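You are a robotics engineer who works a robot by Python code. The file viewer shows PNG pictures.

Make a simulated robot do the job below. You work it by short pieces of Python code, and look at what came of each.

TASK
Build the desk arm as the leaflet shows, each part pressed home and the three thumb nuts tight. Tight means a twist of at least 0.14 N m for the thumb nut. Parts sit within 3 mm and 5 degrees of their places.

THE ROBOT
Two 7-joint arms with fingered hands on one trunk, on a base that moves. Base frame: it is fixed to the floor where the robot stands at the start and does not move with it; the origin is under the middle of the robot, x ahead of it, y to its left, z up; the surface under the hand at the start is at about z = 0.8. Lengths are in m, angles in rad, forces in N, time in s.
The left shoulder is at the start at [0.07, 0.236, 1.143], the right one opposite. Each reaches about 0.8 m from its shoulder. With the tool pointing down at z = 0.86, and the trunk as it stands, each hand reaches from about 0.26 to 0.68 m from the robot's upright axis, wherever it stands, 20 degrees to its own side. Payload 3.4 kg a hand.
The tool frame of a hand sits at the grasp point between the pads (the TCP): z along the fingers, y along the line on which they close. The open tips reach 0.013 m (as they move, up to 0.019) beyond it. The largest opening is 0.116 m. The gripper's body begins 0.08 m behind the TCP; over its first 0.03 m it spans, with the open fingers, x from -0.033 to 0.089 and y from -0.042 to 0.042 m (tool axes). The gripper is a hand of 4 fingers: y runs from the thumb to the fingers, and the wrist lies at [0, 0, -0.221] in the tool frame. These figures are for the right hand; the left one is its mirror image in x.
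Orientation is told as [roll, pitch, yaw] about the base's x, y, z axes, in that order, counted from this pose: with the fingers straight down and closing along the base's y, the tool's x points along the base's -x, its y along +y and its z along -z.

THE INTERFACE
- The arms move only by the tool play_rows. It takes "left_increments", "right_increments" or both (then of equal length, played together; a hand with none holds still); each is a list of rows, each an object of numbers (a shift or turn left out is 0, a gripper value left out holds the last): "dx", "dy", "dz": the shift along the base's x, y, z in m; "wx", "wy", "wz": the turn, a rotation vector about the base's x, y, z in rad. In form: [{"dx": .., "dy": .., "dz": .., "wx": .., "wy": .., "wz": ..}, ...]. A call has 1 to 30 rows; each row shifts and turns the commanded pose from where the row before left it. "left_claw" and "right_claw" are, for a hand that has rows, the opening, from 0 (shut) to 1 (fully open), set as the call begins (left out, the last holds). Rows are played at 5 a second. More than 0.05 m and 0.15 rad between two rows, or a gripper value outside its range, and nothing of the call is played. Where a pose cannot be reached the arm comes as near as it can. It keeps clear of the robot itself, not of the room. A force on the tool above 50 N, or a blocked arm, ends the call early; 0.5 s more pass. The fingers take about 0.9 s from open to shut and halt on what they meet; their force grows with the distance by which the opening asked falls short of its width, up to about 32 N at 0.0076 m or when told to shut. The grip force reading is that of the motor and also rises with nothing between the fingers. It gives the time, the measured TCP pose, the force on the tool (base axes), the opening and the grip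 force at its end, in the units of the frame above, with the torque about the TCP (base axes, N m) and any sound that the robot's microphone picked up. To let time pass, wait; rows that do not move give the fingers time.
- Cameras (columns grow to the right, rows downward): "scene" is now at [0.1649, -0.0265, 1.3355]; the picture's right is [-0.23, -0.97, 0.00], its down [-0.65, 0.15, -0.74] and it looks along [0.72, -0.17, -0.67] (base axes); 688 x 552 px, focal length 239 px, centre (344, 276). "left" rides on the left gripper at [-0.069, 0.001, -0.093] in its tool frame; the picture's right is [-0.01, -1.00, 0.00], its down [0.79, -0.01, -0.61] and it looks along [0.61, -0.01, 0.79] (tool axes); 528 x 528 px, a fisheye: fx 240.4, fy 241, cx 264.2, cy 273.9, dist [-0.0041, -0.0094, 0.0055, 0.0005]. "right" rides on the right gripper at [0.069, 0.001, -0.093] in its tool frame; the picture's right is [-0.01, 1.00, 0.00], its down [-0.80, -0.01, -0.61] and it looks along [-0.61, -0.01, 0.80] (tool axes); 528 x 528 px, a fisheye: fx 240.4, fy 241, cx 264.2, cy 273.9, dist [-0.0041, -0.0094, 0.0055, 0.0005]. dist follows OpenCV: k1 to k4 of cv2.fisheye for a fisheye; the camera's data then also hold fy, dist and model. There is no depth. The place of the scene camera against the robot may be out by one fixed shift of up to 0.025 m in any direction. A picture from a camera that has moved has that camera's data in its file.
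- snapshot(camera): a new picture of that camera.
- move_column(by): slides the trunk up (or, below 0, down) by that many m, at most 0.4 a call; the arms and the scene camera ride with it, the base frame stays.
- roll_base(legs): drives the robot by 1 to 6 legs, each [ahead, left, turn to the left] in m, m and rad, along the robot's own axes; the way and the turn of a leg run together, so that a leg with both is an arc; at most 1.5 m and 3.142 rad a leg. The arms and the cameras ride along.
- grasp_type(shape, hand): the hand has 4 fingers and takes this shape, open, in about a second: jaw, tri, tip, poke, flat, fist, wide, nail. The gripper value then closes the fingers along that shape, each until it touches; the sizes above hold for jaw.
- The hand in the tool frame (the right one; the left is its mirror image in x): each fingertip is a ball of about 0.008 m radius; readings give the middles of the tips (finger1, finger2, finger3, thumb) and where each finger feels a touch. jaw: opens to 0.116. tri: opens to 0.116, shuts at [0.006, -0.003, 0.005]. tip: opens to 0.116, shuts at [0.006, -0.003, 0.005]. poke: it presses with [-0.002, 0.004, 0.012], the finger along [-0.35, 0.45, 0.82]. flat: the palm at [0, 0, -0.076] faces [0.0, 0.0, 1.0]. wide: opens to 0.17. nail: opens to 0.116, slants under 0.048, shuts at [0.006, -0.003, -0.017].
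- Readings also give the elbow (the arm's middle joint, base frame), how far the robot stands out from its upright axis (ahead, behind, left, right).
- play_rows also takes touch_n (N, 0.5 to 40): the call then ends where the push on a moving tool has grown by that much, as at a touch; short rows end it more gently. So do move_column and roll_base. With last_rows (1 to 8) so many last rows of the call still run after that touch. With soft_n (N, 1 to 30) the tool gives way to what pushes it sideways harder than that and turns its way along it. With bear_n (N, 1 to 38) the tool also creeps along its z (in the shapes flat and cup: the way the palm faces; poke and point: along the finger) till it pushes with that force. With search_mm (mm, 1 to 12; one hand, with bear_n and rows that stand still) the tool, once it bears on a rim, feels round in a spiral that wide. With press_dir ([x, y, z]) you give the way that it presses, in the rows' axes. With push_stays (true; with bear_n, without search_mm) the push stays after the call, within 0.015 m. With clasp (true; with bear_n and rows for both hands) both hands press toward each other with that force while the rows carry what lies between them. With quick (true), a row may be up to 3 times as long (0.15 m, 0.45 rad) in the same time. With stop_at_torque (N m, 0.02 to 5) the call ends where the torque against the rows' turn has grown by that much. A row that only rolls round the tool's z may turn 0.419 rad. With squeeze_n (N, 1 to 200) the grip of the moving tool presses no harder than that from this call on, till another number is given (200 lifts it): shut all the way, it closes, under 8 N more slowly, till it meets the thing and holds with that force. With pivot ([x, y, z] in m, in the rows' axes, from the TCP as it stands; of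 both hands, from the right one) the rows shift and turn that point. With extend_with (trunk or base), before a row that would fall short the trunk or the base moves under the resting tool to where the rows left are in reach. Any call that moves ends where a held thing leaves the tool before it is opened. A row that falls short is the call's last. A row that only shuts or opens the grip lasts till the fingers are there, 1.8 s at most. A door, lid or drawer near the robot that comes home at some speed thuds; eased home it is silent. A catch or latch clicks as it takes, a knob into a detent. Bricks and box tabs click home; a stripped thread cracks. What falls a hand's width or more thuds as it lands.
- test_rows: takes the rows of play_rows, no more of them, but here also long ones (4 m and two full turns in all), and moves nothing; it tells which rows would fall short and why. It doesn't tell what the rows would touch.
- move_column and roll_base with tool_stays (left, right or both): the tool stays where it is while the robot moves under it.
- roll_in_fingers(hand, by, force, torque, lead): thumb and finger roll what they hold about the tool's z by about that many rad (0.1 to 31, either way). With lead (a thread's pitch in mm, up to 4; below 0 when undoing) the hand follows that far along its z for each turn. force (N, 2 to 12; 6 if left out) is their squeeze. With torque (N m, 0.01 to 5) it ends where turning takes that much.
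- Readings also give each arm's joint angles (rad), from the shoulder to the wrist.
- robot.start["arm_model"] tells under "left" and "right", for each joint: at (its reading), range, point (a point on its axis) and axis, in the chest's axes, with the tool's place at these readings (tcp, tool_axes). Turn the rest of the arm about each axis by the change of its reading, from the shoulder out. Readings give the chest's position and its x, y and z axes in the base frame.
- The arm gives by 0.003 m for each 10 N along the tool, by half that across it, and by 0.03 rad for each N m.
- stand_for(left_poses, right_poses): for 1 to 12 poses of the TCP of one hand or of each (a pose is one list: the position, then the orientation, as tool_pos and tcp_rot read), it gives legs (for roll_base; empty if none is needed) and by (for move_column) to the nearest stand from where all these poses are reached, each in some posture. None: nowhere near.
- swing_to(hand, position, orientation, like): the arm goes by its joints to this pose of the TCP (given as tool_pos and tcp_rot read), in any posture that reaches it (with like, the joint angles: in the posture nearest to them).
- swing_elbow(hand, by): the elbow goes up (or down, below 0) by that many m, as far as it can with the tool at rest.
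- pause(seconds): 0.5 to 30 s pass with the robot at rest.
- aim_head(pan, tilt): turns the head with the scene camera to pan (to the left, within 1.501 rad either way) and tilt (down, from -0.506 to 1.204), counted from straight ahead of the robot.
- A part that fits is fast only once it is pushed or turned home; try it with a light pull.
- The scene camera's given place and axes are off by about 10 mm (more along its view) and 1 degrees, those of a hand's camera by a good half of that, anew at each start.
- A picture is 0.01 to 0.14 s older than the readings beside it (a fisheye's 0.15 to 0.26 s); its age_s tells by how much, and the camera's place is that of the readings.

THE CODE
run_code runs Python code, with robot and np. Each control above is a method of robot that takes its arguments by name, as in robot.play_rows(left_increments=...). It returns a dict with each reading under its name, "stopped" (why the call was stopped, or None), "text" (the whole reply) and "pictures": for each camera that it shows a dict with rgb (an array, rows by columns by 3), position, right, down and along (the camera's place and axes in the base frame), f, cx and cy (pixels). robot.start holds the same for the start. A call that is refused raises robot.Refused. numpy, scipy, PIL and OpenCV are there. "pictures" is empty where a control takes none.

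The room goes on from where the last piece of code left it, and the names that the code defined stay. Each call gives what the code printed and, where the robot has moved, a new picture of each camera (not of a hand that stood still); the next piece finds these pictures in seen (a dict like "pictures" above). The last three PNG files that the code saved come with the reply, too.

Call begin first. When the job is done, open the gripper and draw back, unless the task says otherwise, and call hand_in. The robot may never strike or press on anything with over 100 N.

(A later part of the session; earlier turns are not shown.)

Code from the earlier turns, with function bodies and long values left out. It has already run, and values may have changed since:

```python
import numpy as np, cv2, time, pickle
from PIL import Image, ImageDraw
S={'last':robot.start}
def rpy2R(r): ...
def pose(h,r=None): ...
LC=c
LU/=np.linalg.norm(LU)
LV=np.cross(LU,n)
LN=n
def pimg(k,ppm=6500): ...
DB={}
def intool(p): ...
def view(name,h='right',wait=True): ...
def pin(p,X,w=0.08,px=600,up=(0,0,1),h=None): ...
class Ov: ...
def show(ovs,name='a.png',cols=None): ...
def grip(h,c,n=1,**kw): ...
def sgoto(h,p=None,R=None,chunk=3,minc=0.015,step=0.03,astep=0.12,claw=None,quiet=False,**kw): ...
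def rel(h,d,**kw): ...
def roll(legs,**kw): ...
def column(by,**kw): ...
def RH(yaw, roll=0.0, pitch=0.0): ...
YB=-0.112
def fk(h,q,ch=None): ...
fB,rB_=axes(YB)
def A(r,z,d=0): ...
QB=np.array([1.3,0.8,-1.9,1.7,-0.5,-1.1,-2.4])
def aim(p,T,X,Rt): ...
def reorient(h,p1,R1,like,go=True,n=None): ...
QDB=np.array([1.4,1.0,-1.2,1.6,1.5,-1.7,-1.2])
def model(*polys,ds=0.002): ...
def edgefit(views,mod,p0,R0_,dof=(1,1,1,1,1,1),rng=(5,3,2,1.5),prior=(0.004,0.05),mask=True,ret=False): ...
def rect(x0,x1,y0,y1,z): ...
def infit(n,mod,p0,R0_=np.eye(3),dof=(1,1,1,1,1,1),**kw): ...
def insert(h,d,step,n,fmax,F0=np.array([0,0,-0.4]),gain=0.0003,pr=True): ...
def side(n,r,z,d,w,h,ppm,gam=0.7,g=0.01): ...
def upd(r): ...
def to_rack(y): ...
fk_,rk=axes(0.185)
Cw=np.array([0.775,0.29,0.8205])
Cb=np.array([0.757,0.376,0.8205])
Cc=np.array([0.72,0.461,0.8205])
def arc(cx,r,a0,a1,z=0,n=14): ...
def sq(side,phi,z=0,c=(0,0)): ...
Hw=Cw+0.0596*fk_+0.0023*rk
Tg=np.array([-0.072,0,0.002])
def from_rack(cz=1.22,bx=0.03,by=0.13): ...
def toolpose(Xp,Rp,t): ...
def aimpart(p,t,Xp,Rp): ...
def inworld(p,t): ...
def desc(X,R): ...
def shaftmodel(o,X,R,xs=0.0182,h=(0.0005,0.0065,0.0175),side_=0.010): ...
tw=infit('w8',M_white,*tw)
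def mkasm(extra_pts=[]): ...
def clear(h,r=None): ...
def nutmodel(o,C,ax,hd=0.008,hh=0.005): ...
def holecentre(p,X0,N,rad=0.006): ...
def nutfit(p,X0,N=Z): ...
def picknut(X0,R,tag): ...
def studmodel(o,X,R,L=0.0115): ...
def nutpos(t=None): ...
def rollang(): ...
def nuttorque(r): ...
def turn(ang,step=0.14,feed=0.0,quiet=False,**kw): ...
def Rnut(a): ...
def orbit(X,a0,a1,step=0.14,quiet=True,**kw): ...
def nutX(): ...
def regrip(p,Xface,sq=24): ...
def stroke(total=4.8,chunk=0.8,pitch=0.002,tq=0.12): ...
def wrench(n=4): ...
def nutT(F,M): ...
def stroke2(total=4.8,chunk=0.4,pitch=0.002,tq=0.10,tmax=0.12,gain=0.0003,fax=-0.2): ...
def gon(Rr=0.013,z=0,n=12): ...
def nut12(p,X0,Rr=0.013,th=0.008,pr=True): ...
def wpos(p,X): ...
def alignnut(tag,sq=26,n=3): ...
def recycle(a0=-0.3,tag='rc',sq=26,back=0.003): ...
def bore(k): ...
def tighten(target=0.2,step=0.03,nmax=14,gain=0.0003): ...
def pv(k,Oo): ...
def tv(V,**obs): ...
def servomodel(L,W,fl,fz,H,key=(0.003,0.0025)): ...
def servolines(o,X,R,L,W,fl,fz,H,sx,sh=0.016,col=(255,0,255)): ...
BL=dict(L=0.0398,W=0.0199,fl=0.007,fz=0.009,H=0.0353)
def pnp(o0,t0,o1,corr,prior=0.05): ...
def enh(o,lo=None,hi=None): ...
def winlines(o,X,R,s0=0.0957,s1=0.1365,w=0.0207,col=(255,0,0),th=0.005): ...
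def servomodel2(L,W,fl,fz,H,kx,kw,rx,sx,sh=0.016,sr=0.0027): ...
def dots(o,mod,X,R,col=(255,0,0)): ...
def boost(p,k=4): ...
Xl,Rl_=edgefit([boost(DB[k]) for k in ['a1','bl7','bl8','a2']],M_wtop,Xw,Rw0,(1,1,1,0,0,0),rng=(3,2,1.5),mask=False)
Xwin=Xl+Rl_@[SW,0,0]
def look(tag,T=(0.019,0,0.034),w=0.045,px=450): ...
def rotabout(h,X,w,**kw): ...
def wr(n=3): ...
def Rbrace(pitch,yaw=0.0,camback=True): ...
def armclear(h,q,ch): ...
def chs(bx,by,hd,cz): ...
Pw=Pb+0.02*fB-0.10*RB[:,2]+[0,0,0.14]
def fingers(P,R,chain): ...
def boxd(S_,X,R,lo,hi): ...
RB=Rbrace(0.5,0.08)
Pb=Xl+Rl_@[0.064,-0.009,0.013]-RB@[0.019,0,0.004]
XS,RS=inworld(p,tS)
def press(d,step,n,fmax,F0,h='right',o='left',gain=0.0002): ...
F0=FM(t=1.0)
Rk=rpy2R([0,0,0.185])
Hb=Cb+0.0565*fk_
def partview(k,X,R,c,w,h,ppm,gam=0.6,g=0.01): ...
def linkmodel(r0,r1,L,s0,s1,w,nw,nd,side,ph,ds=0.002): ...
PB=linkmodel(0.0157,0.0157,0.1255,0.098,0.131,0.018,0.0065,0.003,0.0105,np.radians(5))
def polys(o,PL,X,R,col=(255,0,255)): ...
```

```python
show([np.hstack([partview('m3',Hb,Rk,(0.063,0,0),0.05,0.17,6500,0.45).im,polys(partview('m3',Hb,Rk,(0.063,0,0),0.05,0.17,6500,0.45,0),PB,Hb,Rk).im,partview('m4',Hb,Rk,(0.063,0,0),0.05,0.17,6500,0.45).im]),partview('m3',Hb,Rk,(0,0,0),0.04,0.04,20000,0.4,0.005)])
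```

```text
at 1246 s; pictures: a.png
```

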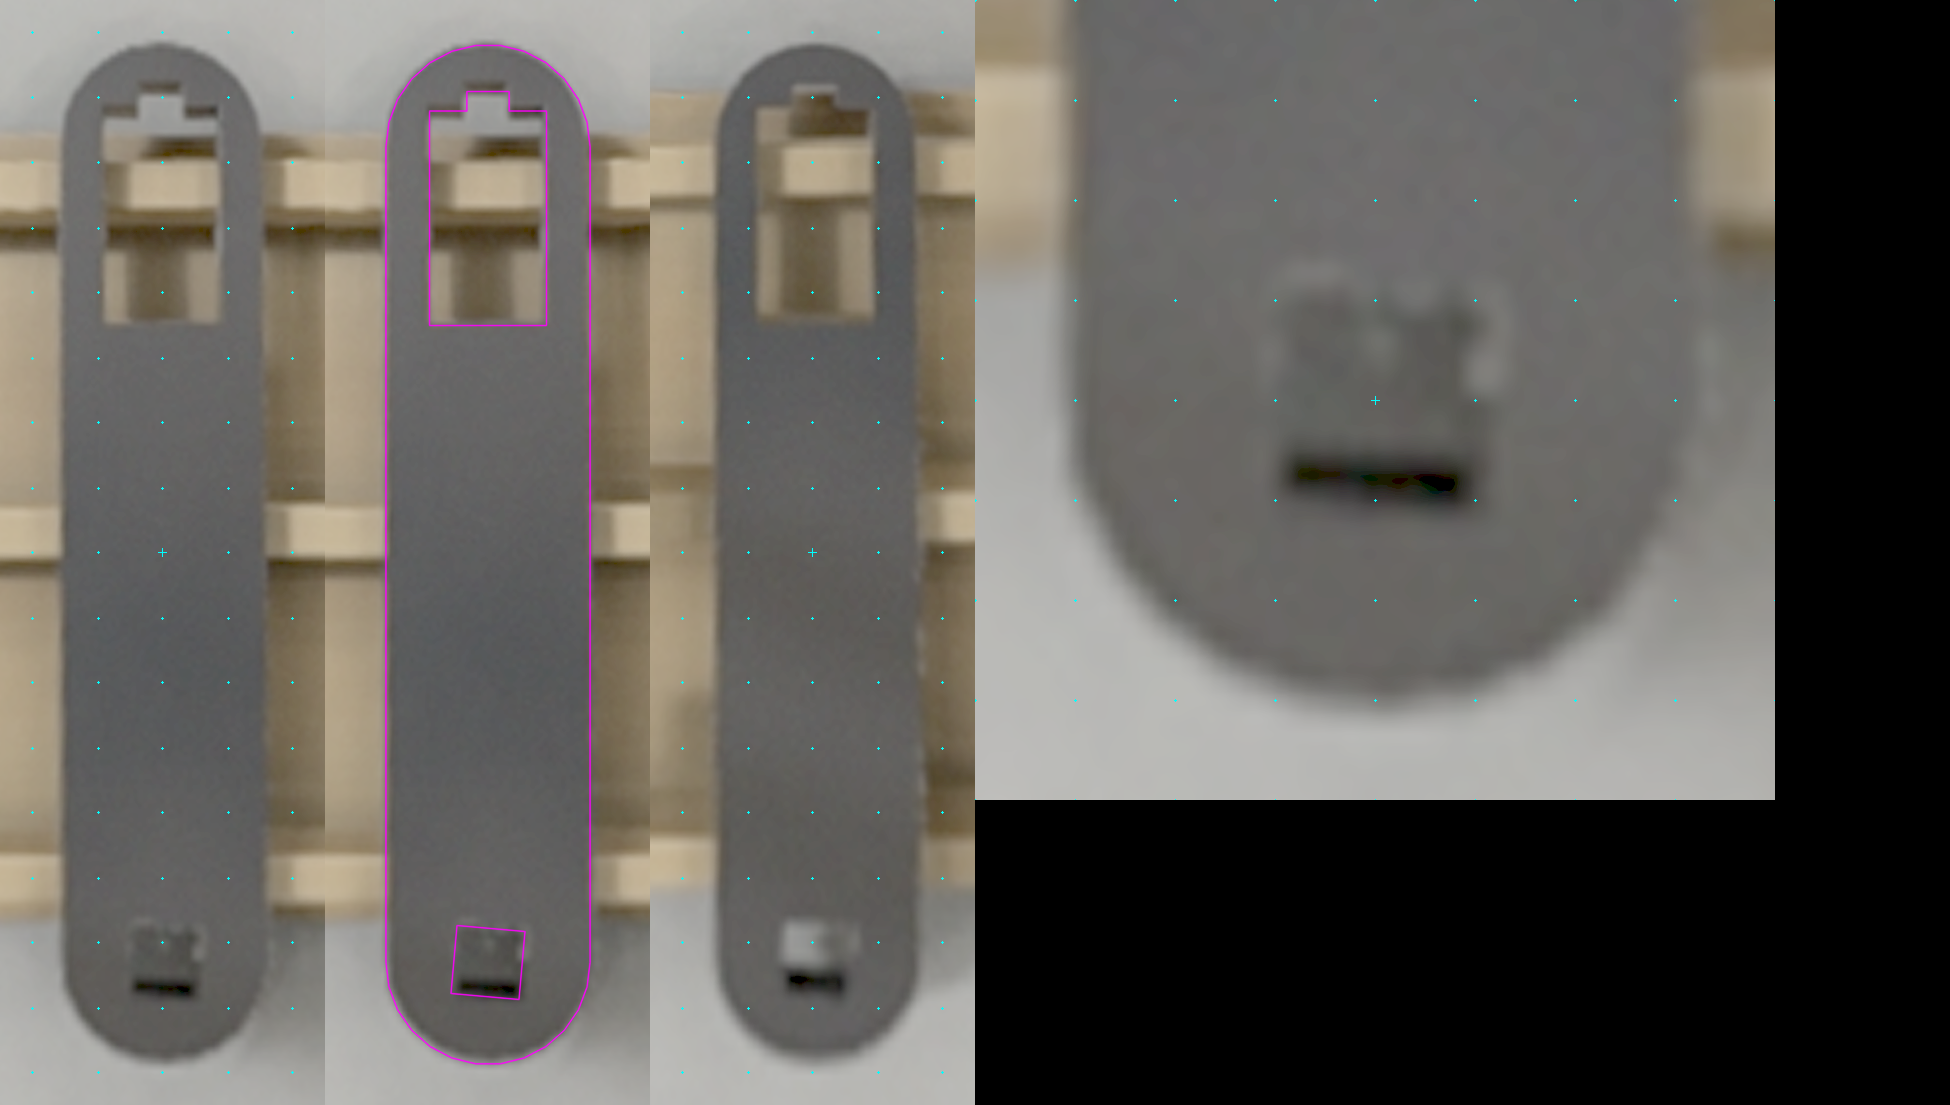

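```python
print(LC,LU,LV,LN)
ks=[k for k in DB if k[0] in 'cglvh' and not k.startswith('lf')]
print([(k,DB[k].get('hand'),np.round(DB[k]['position'],2).tolist()) for k in ks])
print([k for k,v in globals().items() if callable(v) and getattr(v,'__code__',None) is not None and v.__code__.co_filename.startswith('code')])
import os;print([f for f in os.listdir('.') if f.endswith('.png')])
```

```text
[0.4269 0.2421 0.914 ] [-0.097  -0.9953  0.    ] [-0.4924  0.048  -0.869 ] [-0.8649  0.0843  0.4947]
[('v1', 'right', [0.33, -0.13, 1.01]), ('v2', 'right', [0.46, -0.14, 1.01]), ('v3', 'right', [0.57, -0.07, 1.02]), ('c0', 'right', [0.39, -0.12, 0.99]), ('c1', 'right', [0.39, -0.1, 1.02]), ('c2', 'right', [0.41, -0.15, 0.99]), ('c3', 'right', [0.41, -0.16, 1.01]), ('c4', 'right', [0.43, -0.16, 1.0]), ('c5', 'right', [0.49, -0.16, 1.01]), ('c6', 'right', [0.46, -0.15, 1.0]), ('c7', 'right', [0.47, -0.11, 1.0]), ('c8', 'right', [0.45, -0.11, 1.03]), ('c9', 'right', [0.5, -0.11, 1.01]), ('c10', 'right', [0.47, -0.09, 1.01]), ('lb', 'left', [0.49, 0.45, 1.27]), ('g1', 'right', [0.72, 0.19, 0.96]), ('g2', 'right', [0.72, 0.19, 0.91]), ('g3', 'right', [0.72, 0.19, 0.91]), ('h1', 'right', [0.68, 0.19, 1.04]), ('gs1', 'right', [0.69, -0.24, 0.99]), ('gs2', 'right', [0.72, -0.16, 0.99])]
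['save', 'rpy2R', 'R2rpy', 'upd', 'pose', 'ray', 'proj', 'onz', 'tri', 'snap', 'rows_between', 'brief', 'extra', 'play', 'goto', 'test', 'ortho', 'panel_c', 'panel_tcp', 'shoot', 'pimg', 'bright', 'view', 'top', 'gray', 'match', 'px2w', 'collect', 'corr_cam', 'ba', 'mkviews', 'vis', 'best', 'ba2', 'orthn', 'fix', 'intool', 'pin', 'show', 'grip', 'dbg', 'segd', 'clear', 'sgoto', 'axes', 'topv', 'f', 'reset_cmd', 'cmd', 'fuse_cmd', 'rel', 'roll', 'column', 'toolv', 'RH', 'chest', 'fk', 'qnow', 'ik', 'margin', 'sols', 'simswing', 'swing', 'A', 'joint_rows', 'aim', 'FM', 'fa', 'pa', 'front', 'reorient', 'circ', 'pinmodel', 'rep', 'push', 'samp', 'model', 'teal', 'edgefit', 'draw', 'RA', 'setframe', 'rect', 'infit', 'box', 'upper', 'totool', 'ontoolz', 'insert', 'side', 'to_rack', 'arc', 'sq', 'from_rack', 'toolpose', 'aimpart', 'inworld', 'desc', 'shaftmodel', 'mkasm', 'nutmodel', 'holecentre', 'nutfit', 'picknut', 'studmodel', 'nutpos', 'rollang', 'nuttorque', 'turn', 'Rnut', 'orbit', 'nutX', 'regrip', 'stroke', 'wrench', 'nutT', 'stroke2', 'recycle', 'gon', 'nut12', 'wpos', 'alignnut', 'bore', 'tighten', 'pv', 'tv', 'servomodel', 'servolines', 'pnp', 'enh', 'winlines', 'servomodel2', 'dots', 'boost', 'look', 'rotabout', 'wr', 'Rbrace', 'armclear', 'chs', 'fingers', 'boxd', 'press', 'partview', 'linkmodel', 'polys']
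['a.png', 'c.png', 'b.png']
at 1246 s; pictures: none, as the robot has not moved
```

```python
def pim(k,ppm=5200):
    im=pimg(k,ppm);im=im[0] if isinstance(im,tuple) else im
    im=np.asarray(im).astype(float);return np.clip(im/np.percentile(im,97)*245,0,255).astype(np.uint8)
show([pim(k) for k in [8,9,10,11,12,13,14,15]],cols=4)
```

```text
at 1246 s; pictures: a.png
```

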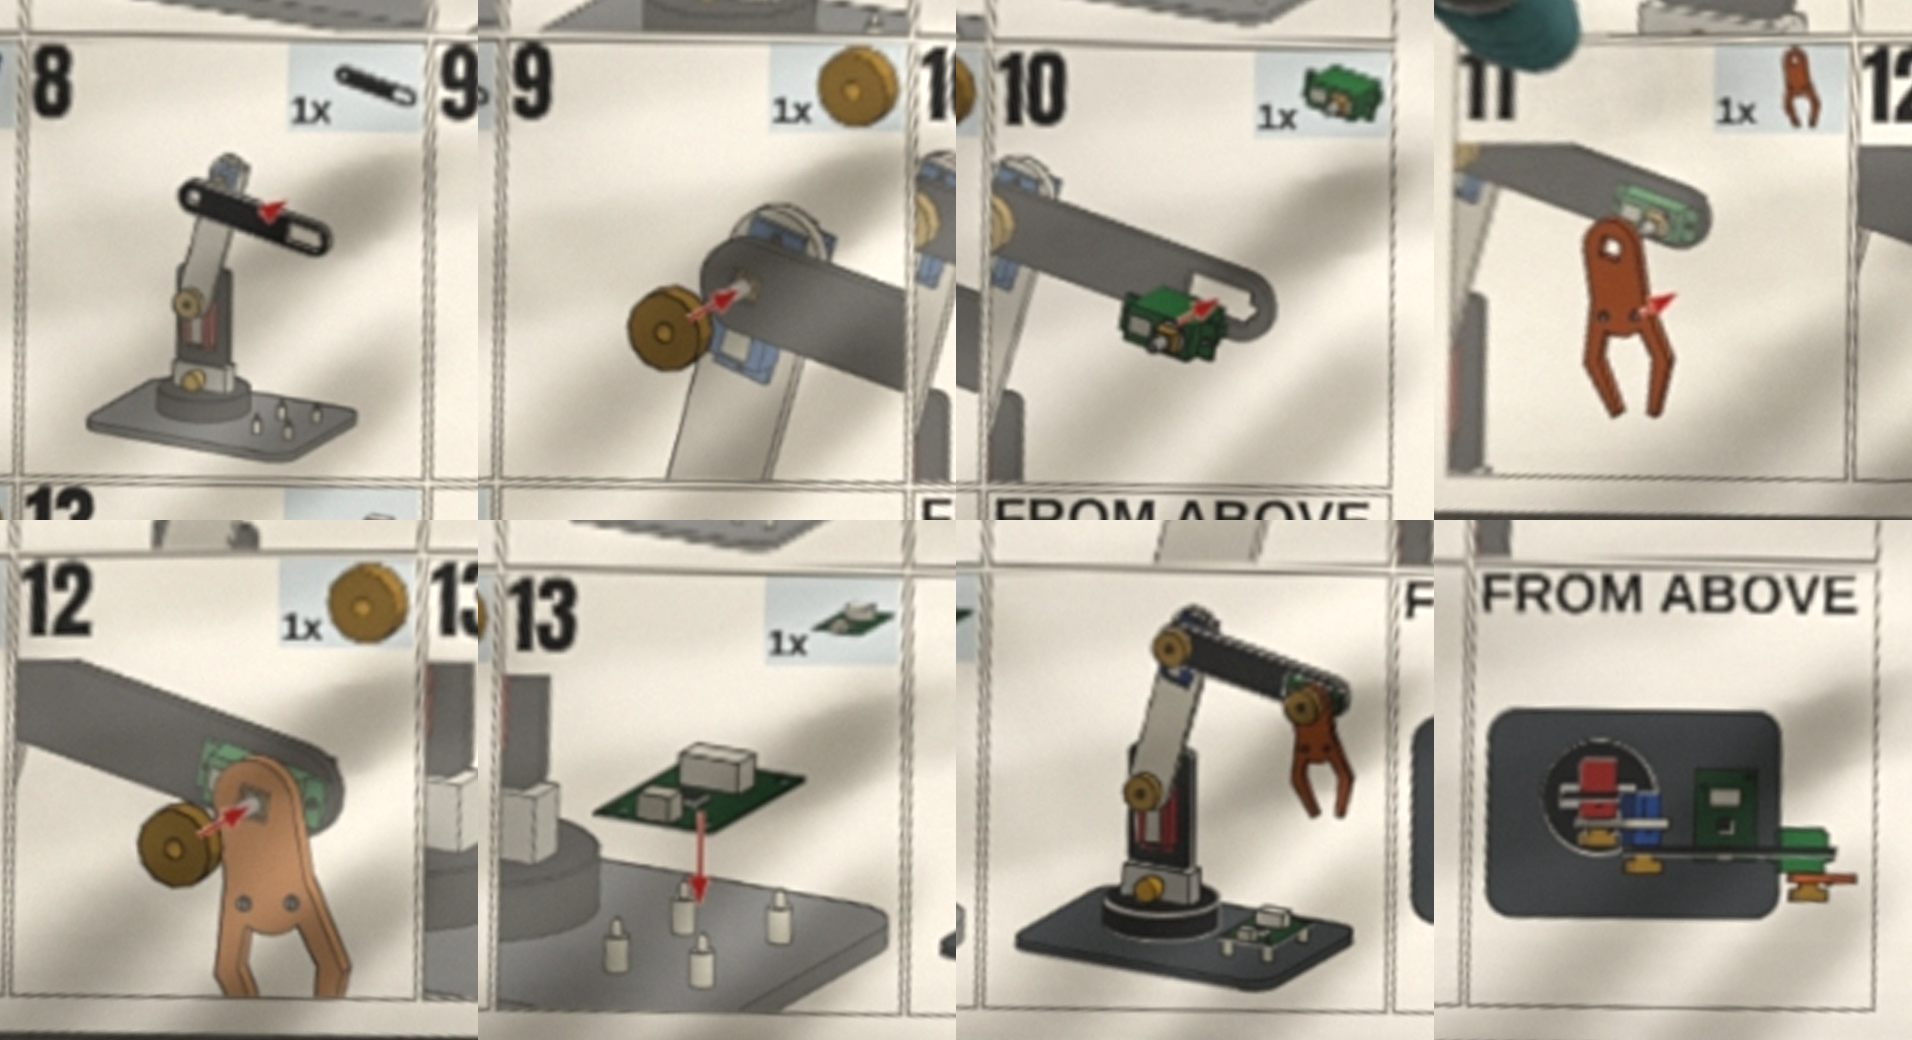

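```python
QLP=np.array([2.955,0.949,-2.546,1.428,-0.897,2.016,-0.716])
def brel(x,y,z):
    bx,by,h=S['last']['robot x, y, heading'];return np.array([bx+x*np.cos(h)-y*np.sin(h),by+x*np.sin(h)+y*np.cos(h),z])
def hd(): return S['last']['robot x, y, heading'][2]
def parkleft():
    P_,R_,_,_=fk('left',QLP);reorient('left',P_,R_,QLP)
sgoto('right',A(0.14,1.02,-0.10),RH(YB,np.radians(105)),minc=0.0,quiet=True)
sgoto('right',A(0.22,1.08,-0.14),RH(YB-0.2,np.radians(20),0.2),quiet=True,claw=0.5)
parkleft()
reorient('right',brel(0.49,-0.35,1.22),rpy2R([0,0,0.185+hd()]),QDB)
print(clear('right'),clear('left'))
```

```text
q1 [ 2.96  0.95 -2.55  1.43 -0.9   2.02 -0.72] err 0.0
leaf 0.225 asm 0.151 wrist z 1.297 every row is in reach
t=1261.8 left p=[0.5845, 0.3258, 1.4239] rpy=[-0.005, 0.091, 0.15] F=[0.5, -0.7, 0.0] M=[0.01, -0.02, 0.03] w=0.0 g=20.5 stop=None left zturn: [0.0, 0.0]
[ 2.972  0.949 -2.55   1.443 -0.885  2.011 -0.702]
q1 [ 1.49  1.08 -1.18  1.58  1.53 -1.88 -1.26] err 0.0001
leaf 0.285 asm 0.199 wrist z 1.129 every row is in reach
t=1270.8 right p=[0.3592, -0.3963, 1.2201] rpy=[0.005, 0.004, -0.27] F=[-0.6, 0.0, 0.1] M=[0.0, 0.0, 0.01] w=0.0579 g=0.0 stop=None right zturn: [4.189, -1.745]
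[ 1.395  1.061 -1.061  1.588  1.491 -1.927 -1.257]
{'up': 0.505, 'fore': 0.553, 'hand': 0.462, 'cam': 0.515, 'wz': 0.585, 'aF': 0.519, 'aH': 0.456, 'aC': 0.501} {'up': 0.336, 'fore': 0.43, 'hand': 0.349, 'cam': 0.435, 'wz': 0.788, 'aF': 0.648, 'aH': 0.564, 'aC': 0.574}
at 1271 s; pictures: scene, right, left
```

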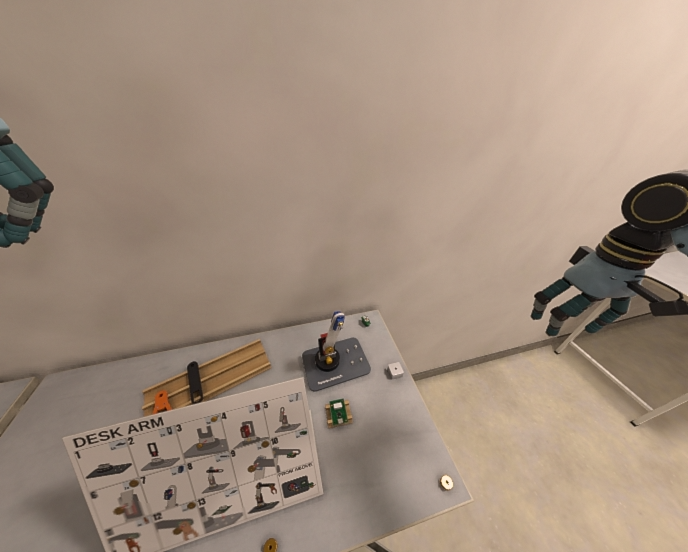

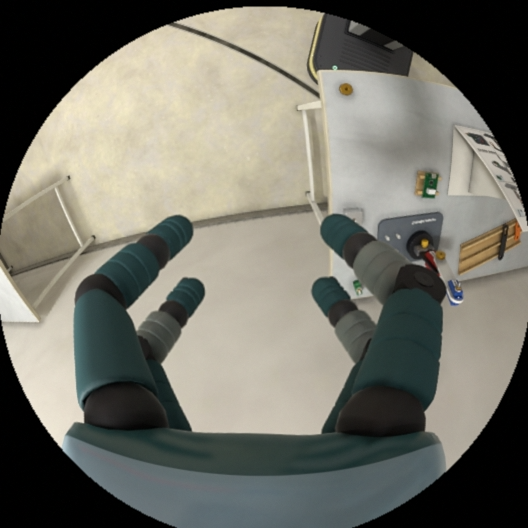

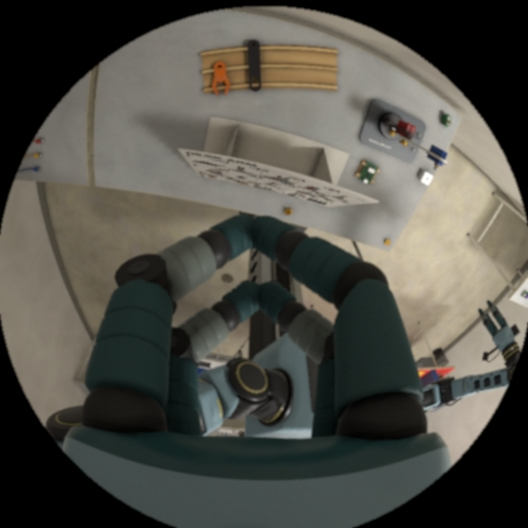

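```python
roll([[0,0,-hd()]])
bx,by,_=S['last']['robot x, y, heading']
roll([[0.0,0.2,0],[0.258-bx,0.53-by-0.2,0]])
column(1.31-S['last']['chest position'][2])
print(pose('right')[0],pose('left')[0],clear('right'),clear('left'))
Tgb=np.array([-0.068,0,0.002])
Pg=Hb-Rk@Tgb
sgoto('right',[Pg[0],Pg[1],1.15],Rk,quiet=True)
sgoto('right',[Pg[0],Pg[1],0.88],Rk,claw=0.46)
p=view('k5')
M_black=model(*PB)
Hb,Rb_=edgefit([p],M_black,Hb,Rk,(1,1,0,0,0,1));print(Hb)
show([polys(pin(p,Hb+Rb_@[0.06,0,0],0.19,800,up=Rk[:,0]),PB,Hb,Rb_)])
```

```text
base [0.0697, 0.1368, 0.005] None 
base [0.2509, 0.5307, 0.004] None 
chest [0.2557, 0.5294, 1.3097] None 
[0.7481 0.1799 1.1772] [0.633  0.9265 1.3814] {'up': 0.156, 'fore': 0.176, 'hand': 0.227, 'cam': 0.237, 'wz': 0.542, 'aF': 0.261, 'aH': 0.295, 'aC': 0.285} {'up': 0.367, 'fore': 0.617, 'hand': 0.532, 'cam': 0.63, 'wz': 0.746, 'aF': 1.079, 'aH': 1.034, 'aC': 1.085}
t=1284.7 right p=[0.7459, 0.3755, 0.8789] rpy=[0.005, 0.005, 0.185] F=[-0.2, 1.0, -0.4] M=[-0.04, -0.02, -0.02] w=0.0536 g=0.1 stop=None right zturn: [4.538, -2.094] {'up': 0.059, 'fore': 0.075, 'hand': 0.164, 'cam': 0.151, 'wz': 0.244, 'aF': 0.234, 'aH': 0.35, 'aC': 0.356}
fit dx [-0.21  0.73  0.  ] mm rot [ 0.    0.   -0.16] deg n 224 / 252 med px 0.16
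[0.8126 0.3872 0.8205]
at 1285 s; pictures: scene, right, left, a.png
```

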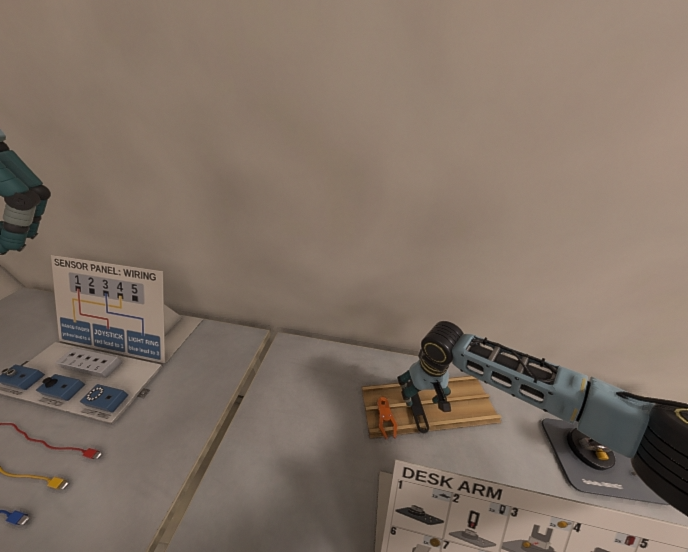

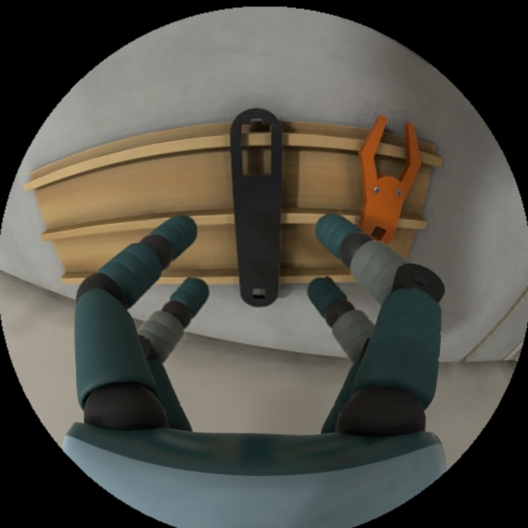

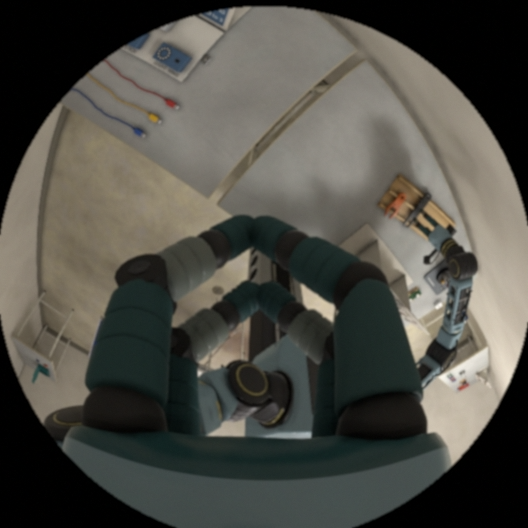

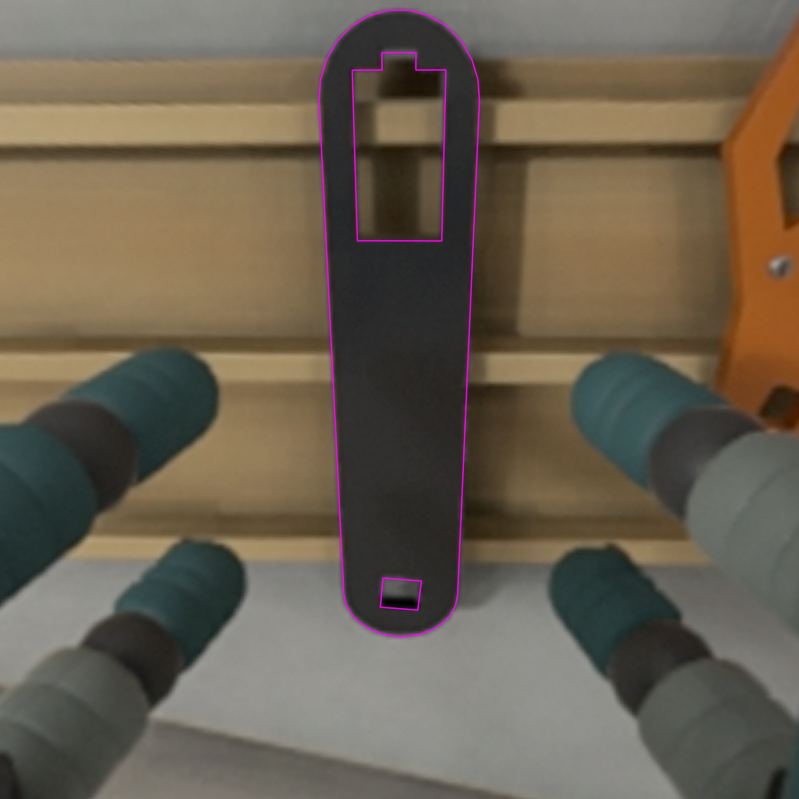

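```python
Tgb=np.array([-0.066,0.0005,0.0016])
P1,R1=aim(p,Tgb,Hb,Rb_)
sgoto('right',P1+[0,0,0.014],R1,step=0.012,quiet=True)
p=view('k6');Hb,Rb_=edgefit([p],M_black,Hb,Rb_,(1,1,0,0,0,1));P1,R1=aim(p,Tgb,Hb,Rb_)
sgoto('right',P1,R1,step=0.004,touch_n=2)
r=grip('right',0.0,n=7,squeeze_n=26);print(r['right_fingertips'])
rel('right',[0,0,0.032],step=0.008)
p=view('k7');tk=infit('k7',M_black,Tgb,rng=(5,3,2,1.5),prior=(0.004,0.04))
show([polys(pin(intool(p),[0,0,0],0.19,800,up=(1,0,0)),PB,*tk)])
```

```text
fit dx [ 0.36 -1.01  0.  ] mm rot [0.   0.   0.03] deg n 231 / 252 med px 0.23
t=1289.5 right p=[0.7491, 0.376, 0.8232] rpy=[-0.001, -0.002, 0.193] F=[-0.3, 0.0, -0.6] M=[-0.02, -0.01, -0.02] w=0.0536 g=0.0 stop=None right zturn: [4.538, -2.094] {'up': 0.036, 'fore': 0.049, 'hand': 0.167, 'cam': 0.181, 'wz': 0.188, 'aF': 0.245, 'aH': 0.347, 'aC': 0.354}
t=1292.2 right p=[0.7491, 0.3758, 0.823] rpy=[-0.001, -0.002, 0.191] F=[0.4, 0.3, -0.5] M=[0.02, 0.01, -0.03] w=0.0274 g=25.8 stop=None left_mean force: [0.05, 0.03, 0.03] | right_mean force: [0.14, 0.08, 0.1] | right_touch: [[0.0189, 0.0168, 0.0045], [-0.0183, 0.0159, 0.0049], [-0.019, -0.0154, 0.0044], [0.0184, -0.0152, 0.0031]] | right zturn: [4.538, -2.094]
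[[0.0189, 0.0204, 0.0037], [-0.0188, 0.0204, 0.0042], [-0.0188, -0.0193, 0.0041], [0.0187, -0.019, 0.0027]]
t=1293.4 right p=[0.749, 0.3739, 0.8535] rpy=[-0.001, -0.003, 0.191] F=[0.4, 0.2, -0.6] M=[-0.02, 0.01, 0.0] w=0.0274 g=25.5 stop=None right_touch: [[0.0193, 0.0172, 0.0044], [-0.019, 0.0163, 0.0048], [-0.019, -0.0153, 0.0044], [0.0186, -0.0148, 0.0026]] | right zturn: [4.538, -2.094]
fit dx [ 0.87  0.41 -0.42] mm rot [ 0.93 -0.14  0.48] deg n 218 / 252 med px 0.15
  in tool [-65.1   0.9   1.2] [ 0.93 -0.14  0.48]
at 1294 s; pictures: scene, right, a.png
```

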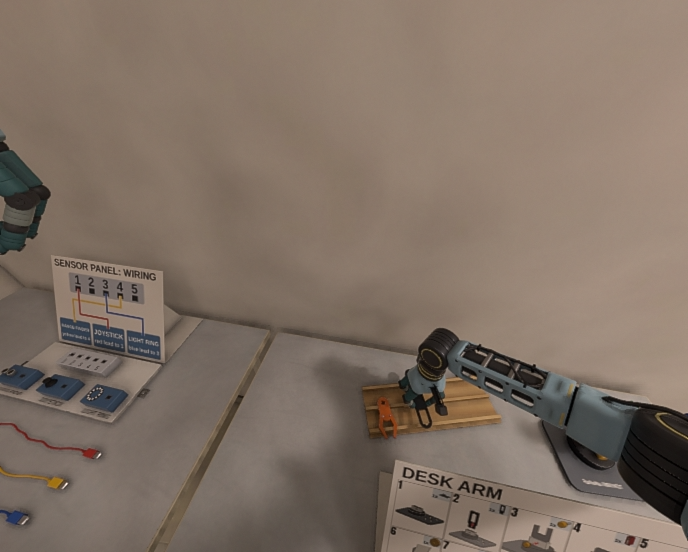

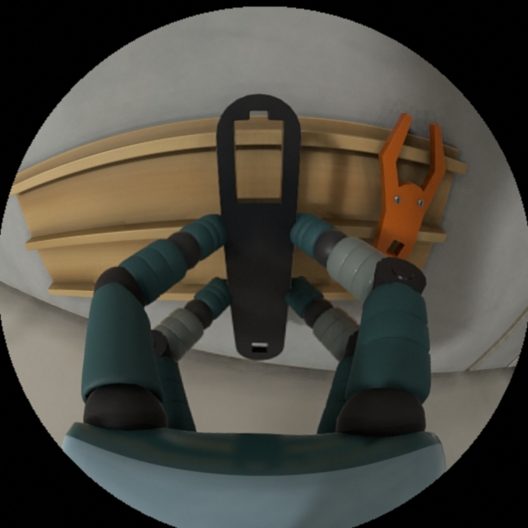

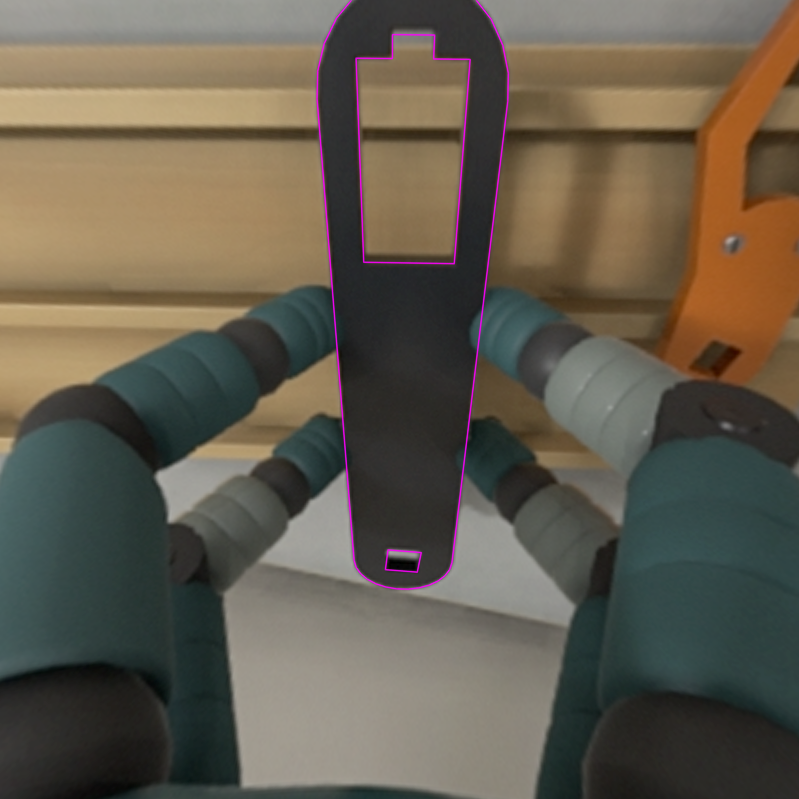

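```python
sgoto('right',[0.749,0.37,1.19],Rk,quiet=True)
sgoto('right',brel(0.49,-0.35,1.19),Rk,quiet=True)
bx,by,_=S['last']['robot x, y, heading']
roll([[0.0-bx,(0.134-by)*0.4,0],[0,(0.134-by)*0.6,0]])
print(pose('right')[0])
XS=XS+0.0015*fB
Xsh=XS+RS@[0.009,0,0];print(desc(Xsh,RS))
Rbk=RH(YB,np.radians(100.3),0.0)
Pt,Rt=toolpose(Xsh-0.06*fB,Rbk,tk);print(Pt)
sgoto('right',[0.49,-0.27,1.12],Rk,quiet=True)
reorient('right',[0.55,-0.27,1.06],Rt,QB+[0,0,0,0,0,0,1.7])
sgoto('right',Pt,Rt)
p=view('k8');tk=infit('k8',M_black,*tk,rng=(3,2,1.5),prior=(0.004,0.04))
```

```text
base [0.006, 0.1277, 0.003] None right_touch: [[0.0186, 0.0158, 0.0045], [-0.019, 0.0162, 0.0036], [-0.0191, -0.0147, 0.0038], [0.0188, -0.015, 0.0044]]
[ 0.4915 -0.217   1.1896]
r=32.7 d=-41.7 z=1036.2 roll=14.97 pitch_up=-0.08 yaw_left=0.02
[ 0.5728 -0.1309  1.026 ]
q1 [ 1.27  1.39 -2.09  1.87 -1.06 -0.95 -0.43] err 0.0
leaf 0.207 asm 0.203 wrist z 1.064 every row is in reach
t=1316.7 right p=[0.5489, -0.271, 1.0608] rpy=[-1.556, -0.171, 1.533] F=[-1.0, -0.3, -1.5] M=[-0.02, -0.03, -0.01] w=0.0271 g=26.2 stop=None right_touch: [[0.019, 0.0159, 0.0038], [-0.0191, 0.0161, 0.0042], [-0.0194, -0.0153, 0.0041], [0.0194, -0.0151, 0.0049]] | right zturn: [3.316, -2.618]
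[ 1.281  1.4   -2.108  1.876 -1.066 -0.955 -0.426]
t=1319.0 right p=[0.5739, -0.1324, 1.0283] rpy=[-1.554, -0.17, 1.535] F=[0.1, 0.1, -0.4] M=[0.01, -0.03, 0.02] w=0.0271 g=26.0 stop=None right_touch: [[0.019, 0.0156, 0.0035], [-0.0182, 0.0151, 0.0034], [-0.0188, -0.0163, 0.0039], [0.0193, -0.0159, 0.0037]] | right zturn: [3.84, -2.443] {'up': 0.413, 'fore': 0.167, 'hand': 0.138, 'cam': 0.232, 'wz': 0.176, 'aF': 0.225, 'aH': 0.125, 'aC': 0.172}
fit dx [-0.28 -0.03 -0.17] mm rot [-1.04 -0.29 -0.74] deg n 215 / 252 med px 0.15
  in tool [-65.4   0.9   1. ] [-0.11 -0.42 -0.26]
at 1320 s; pictures: scene, right, left
```

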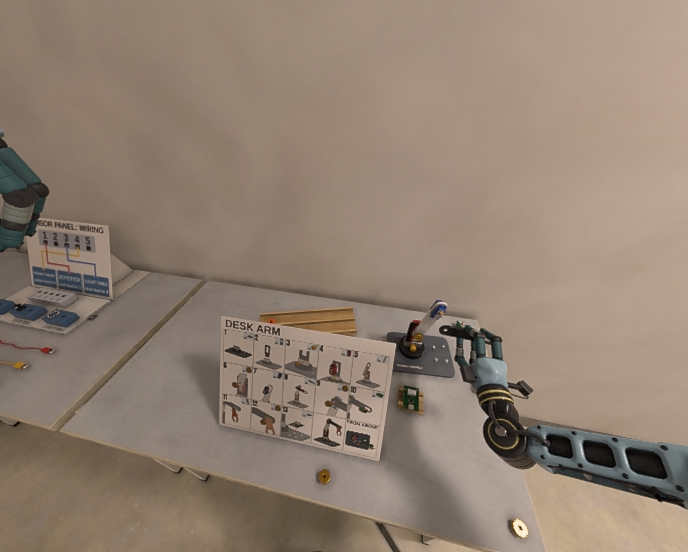

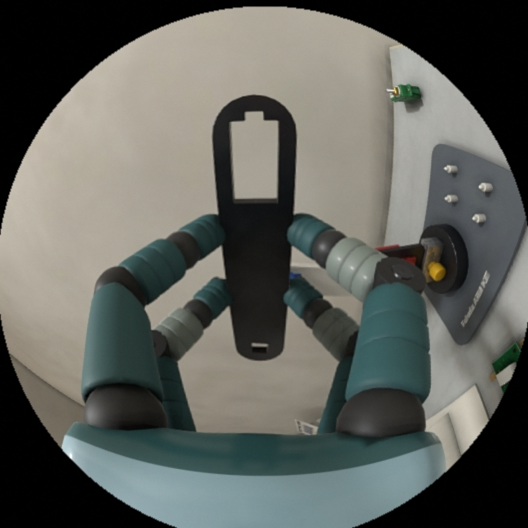

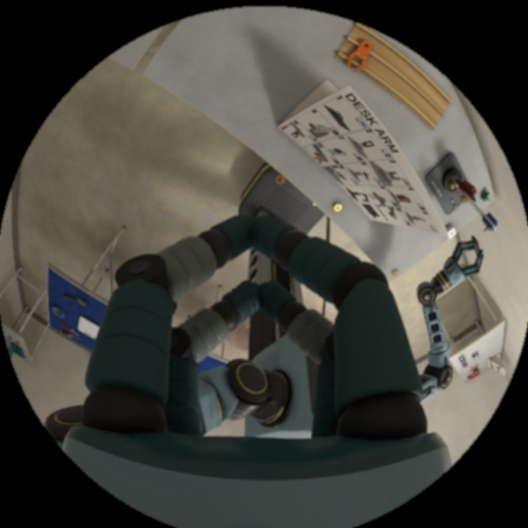

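```python
Pt,Rt=toolpose(Xsh-0.06*fB,Rbk,tk)
sgoto('right',A(0.097,1.068,-0.085),Rt,quiet=True);view('k9')
sgoto('right',A(0.03,1.072,-0.095),Rt,quiet=True);view('k10')
sgoto('right',A(0.03,0.992,-0.095),Rt,quiet=True);view('k11')
sgoto('right',A(0.097,0.982,-0.085),Rt,quiet=True);view('k12')
show([servolines(pin(DB[k],Xsh,0.08,480),XS,RS,**BL,sx=0.009) for k in ['k9','k10','k11','k12']]+[pin(DB[k],Xsh,0.08,480) for k in ['k9','k10','k11','k12']],cols=4)
```

```text
at 1327 s; pictures: scene, right, a.png
```

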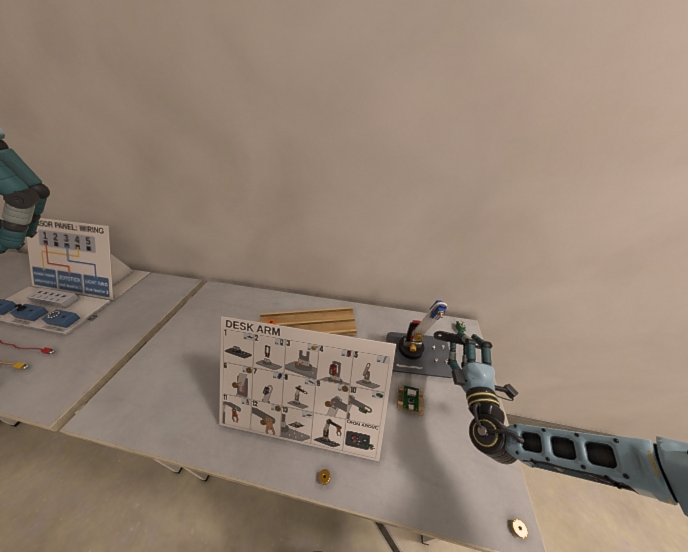

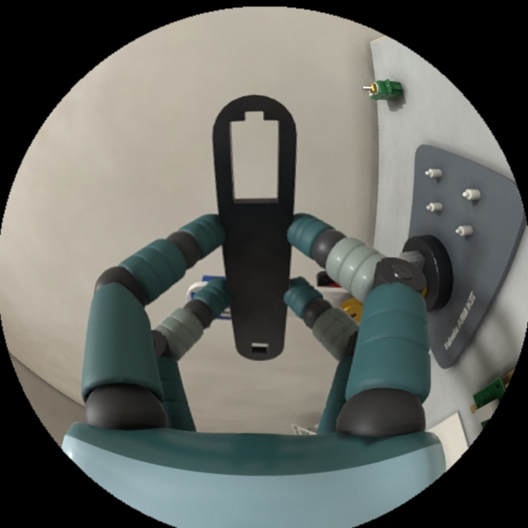

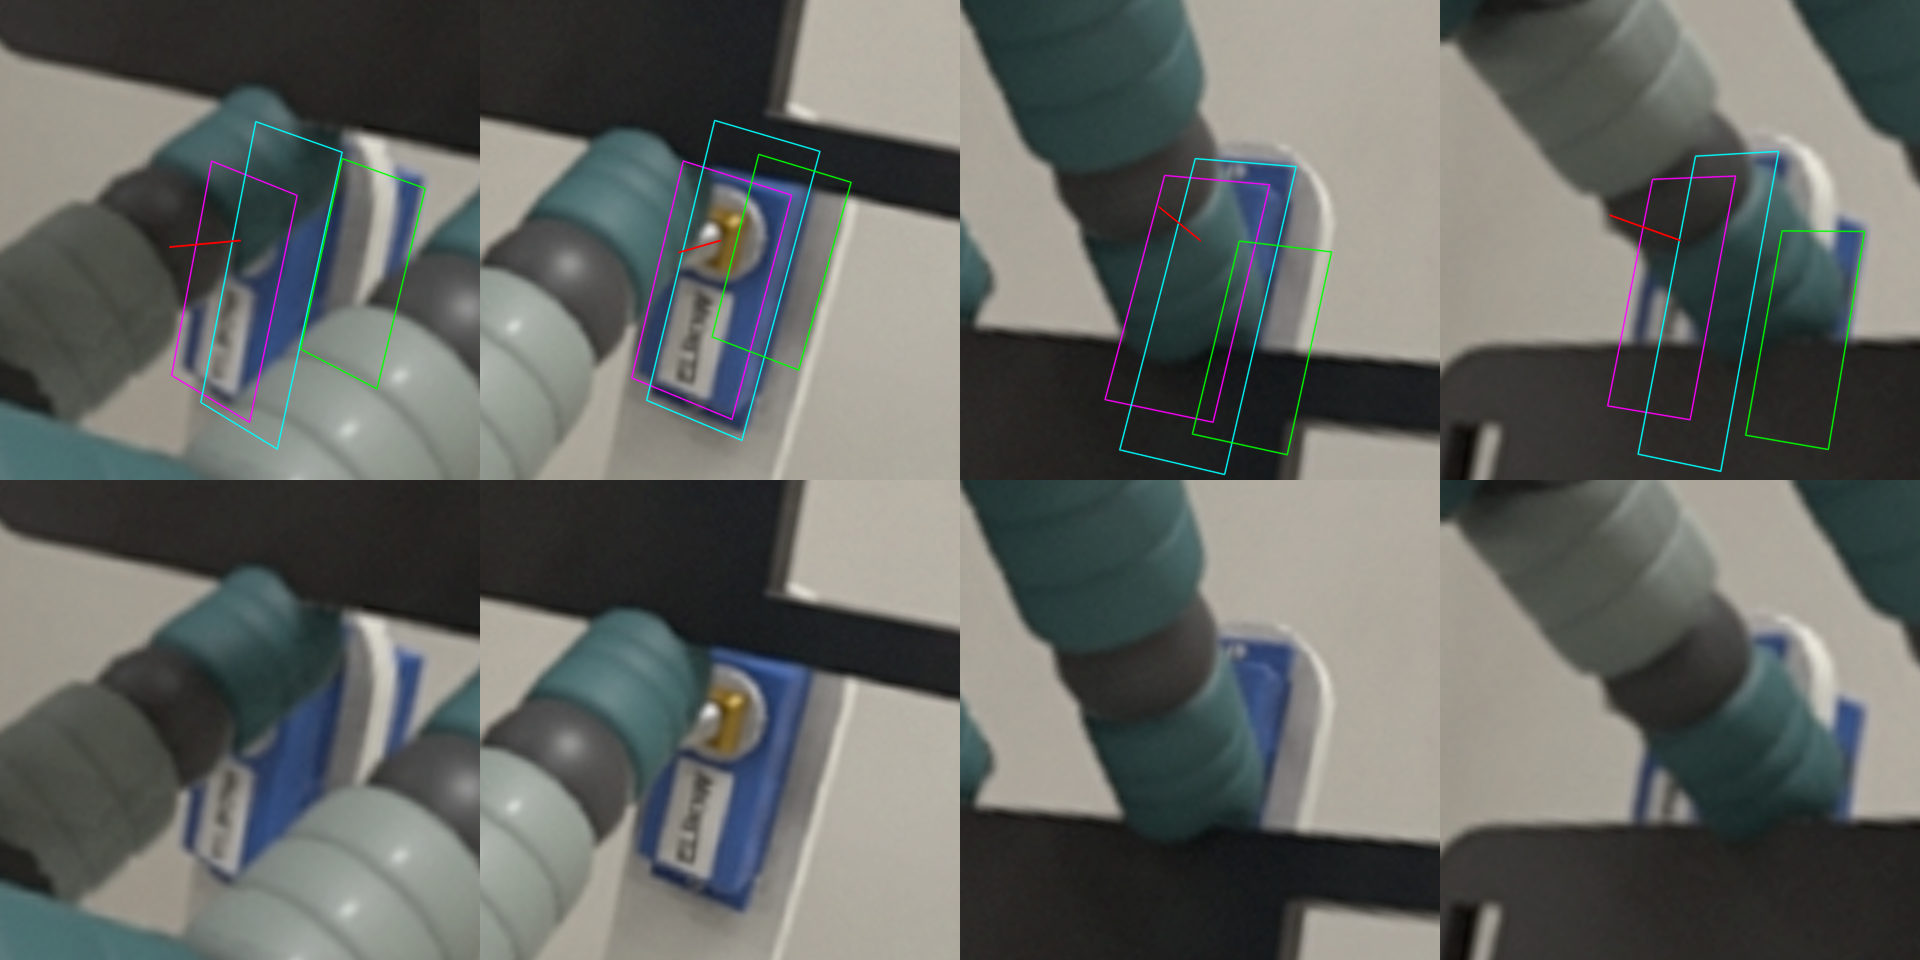

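```python
sgoto('right',A(0.05,1.075,-0.10),Rt,quiet=True)
sgoto('right',A(0.003,1.085,-0.098),Rt,quiet=True);view('k13');print(clear('right'))
sgoto('right',A(0.19,1.01,-0.09),Rt,quiet=True)
sgoto('right',A(0.19,1.008,-0.066),Rt,quiet=True);view('k14')
M_bluef=model(rect(-0.0199,0.0199,-0.00995,0.00995,0),arc(0.009,0.0085,0,2*np.pi,-0.001,20),arc(0.009,0.0027,0,2*np.pi,-0.016,12),ds=0.001)
XS2,RS2=edgefit([DB['k13'],DB['k14']],M_bluef,XS+[0,-0.001,0.001],RS,(1,1,1,0,0,1),rng=(3,2,1.5));print(desc(XS2,RS2))
show([servolines(pin(DB[k],Xsh,0.07,600),XS2,RS2,**BL,sx=0.009) for k in ['k13','k14','k10']]+[pin(DB[k],Xsh,0.07,600) for k in ['k13','k14','k10']],cols=3)
```

```text
{'up': 0.372, 'fore': 0.106, 'hand': 0.042, 'cam': 0.134, 'wz': 0.228, 'aF': 0.217, 'aH': 0.114, 'aC': 0.119}
fit dx [-0.73 -0.62 -0.35] mm rot [ 0.    0.   -1.37] deg n 384 / 398 med px 0.58
r=30.6 d=-42.0 z=1028.0 roll=13.61 pitch_up=-0.08 yaw_left=0.02
at 1336 s; pictures: scene, right, a.png
```

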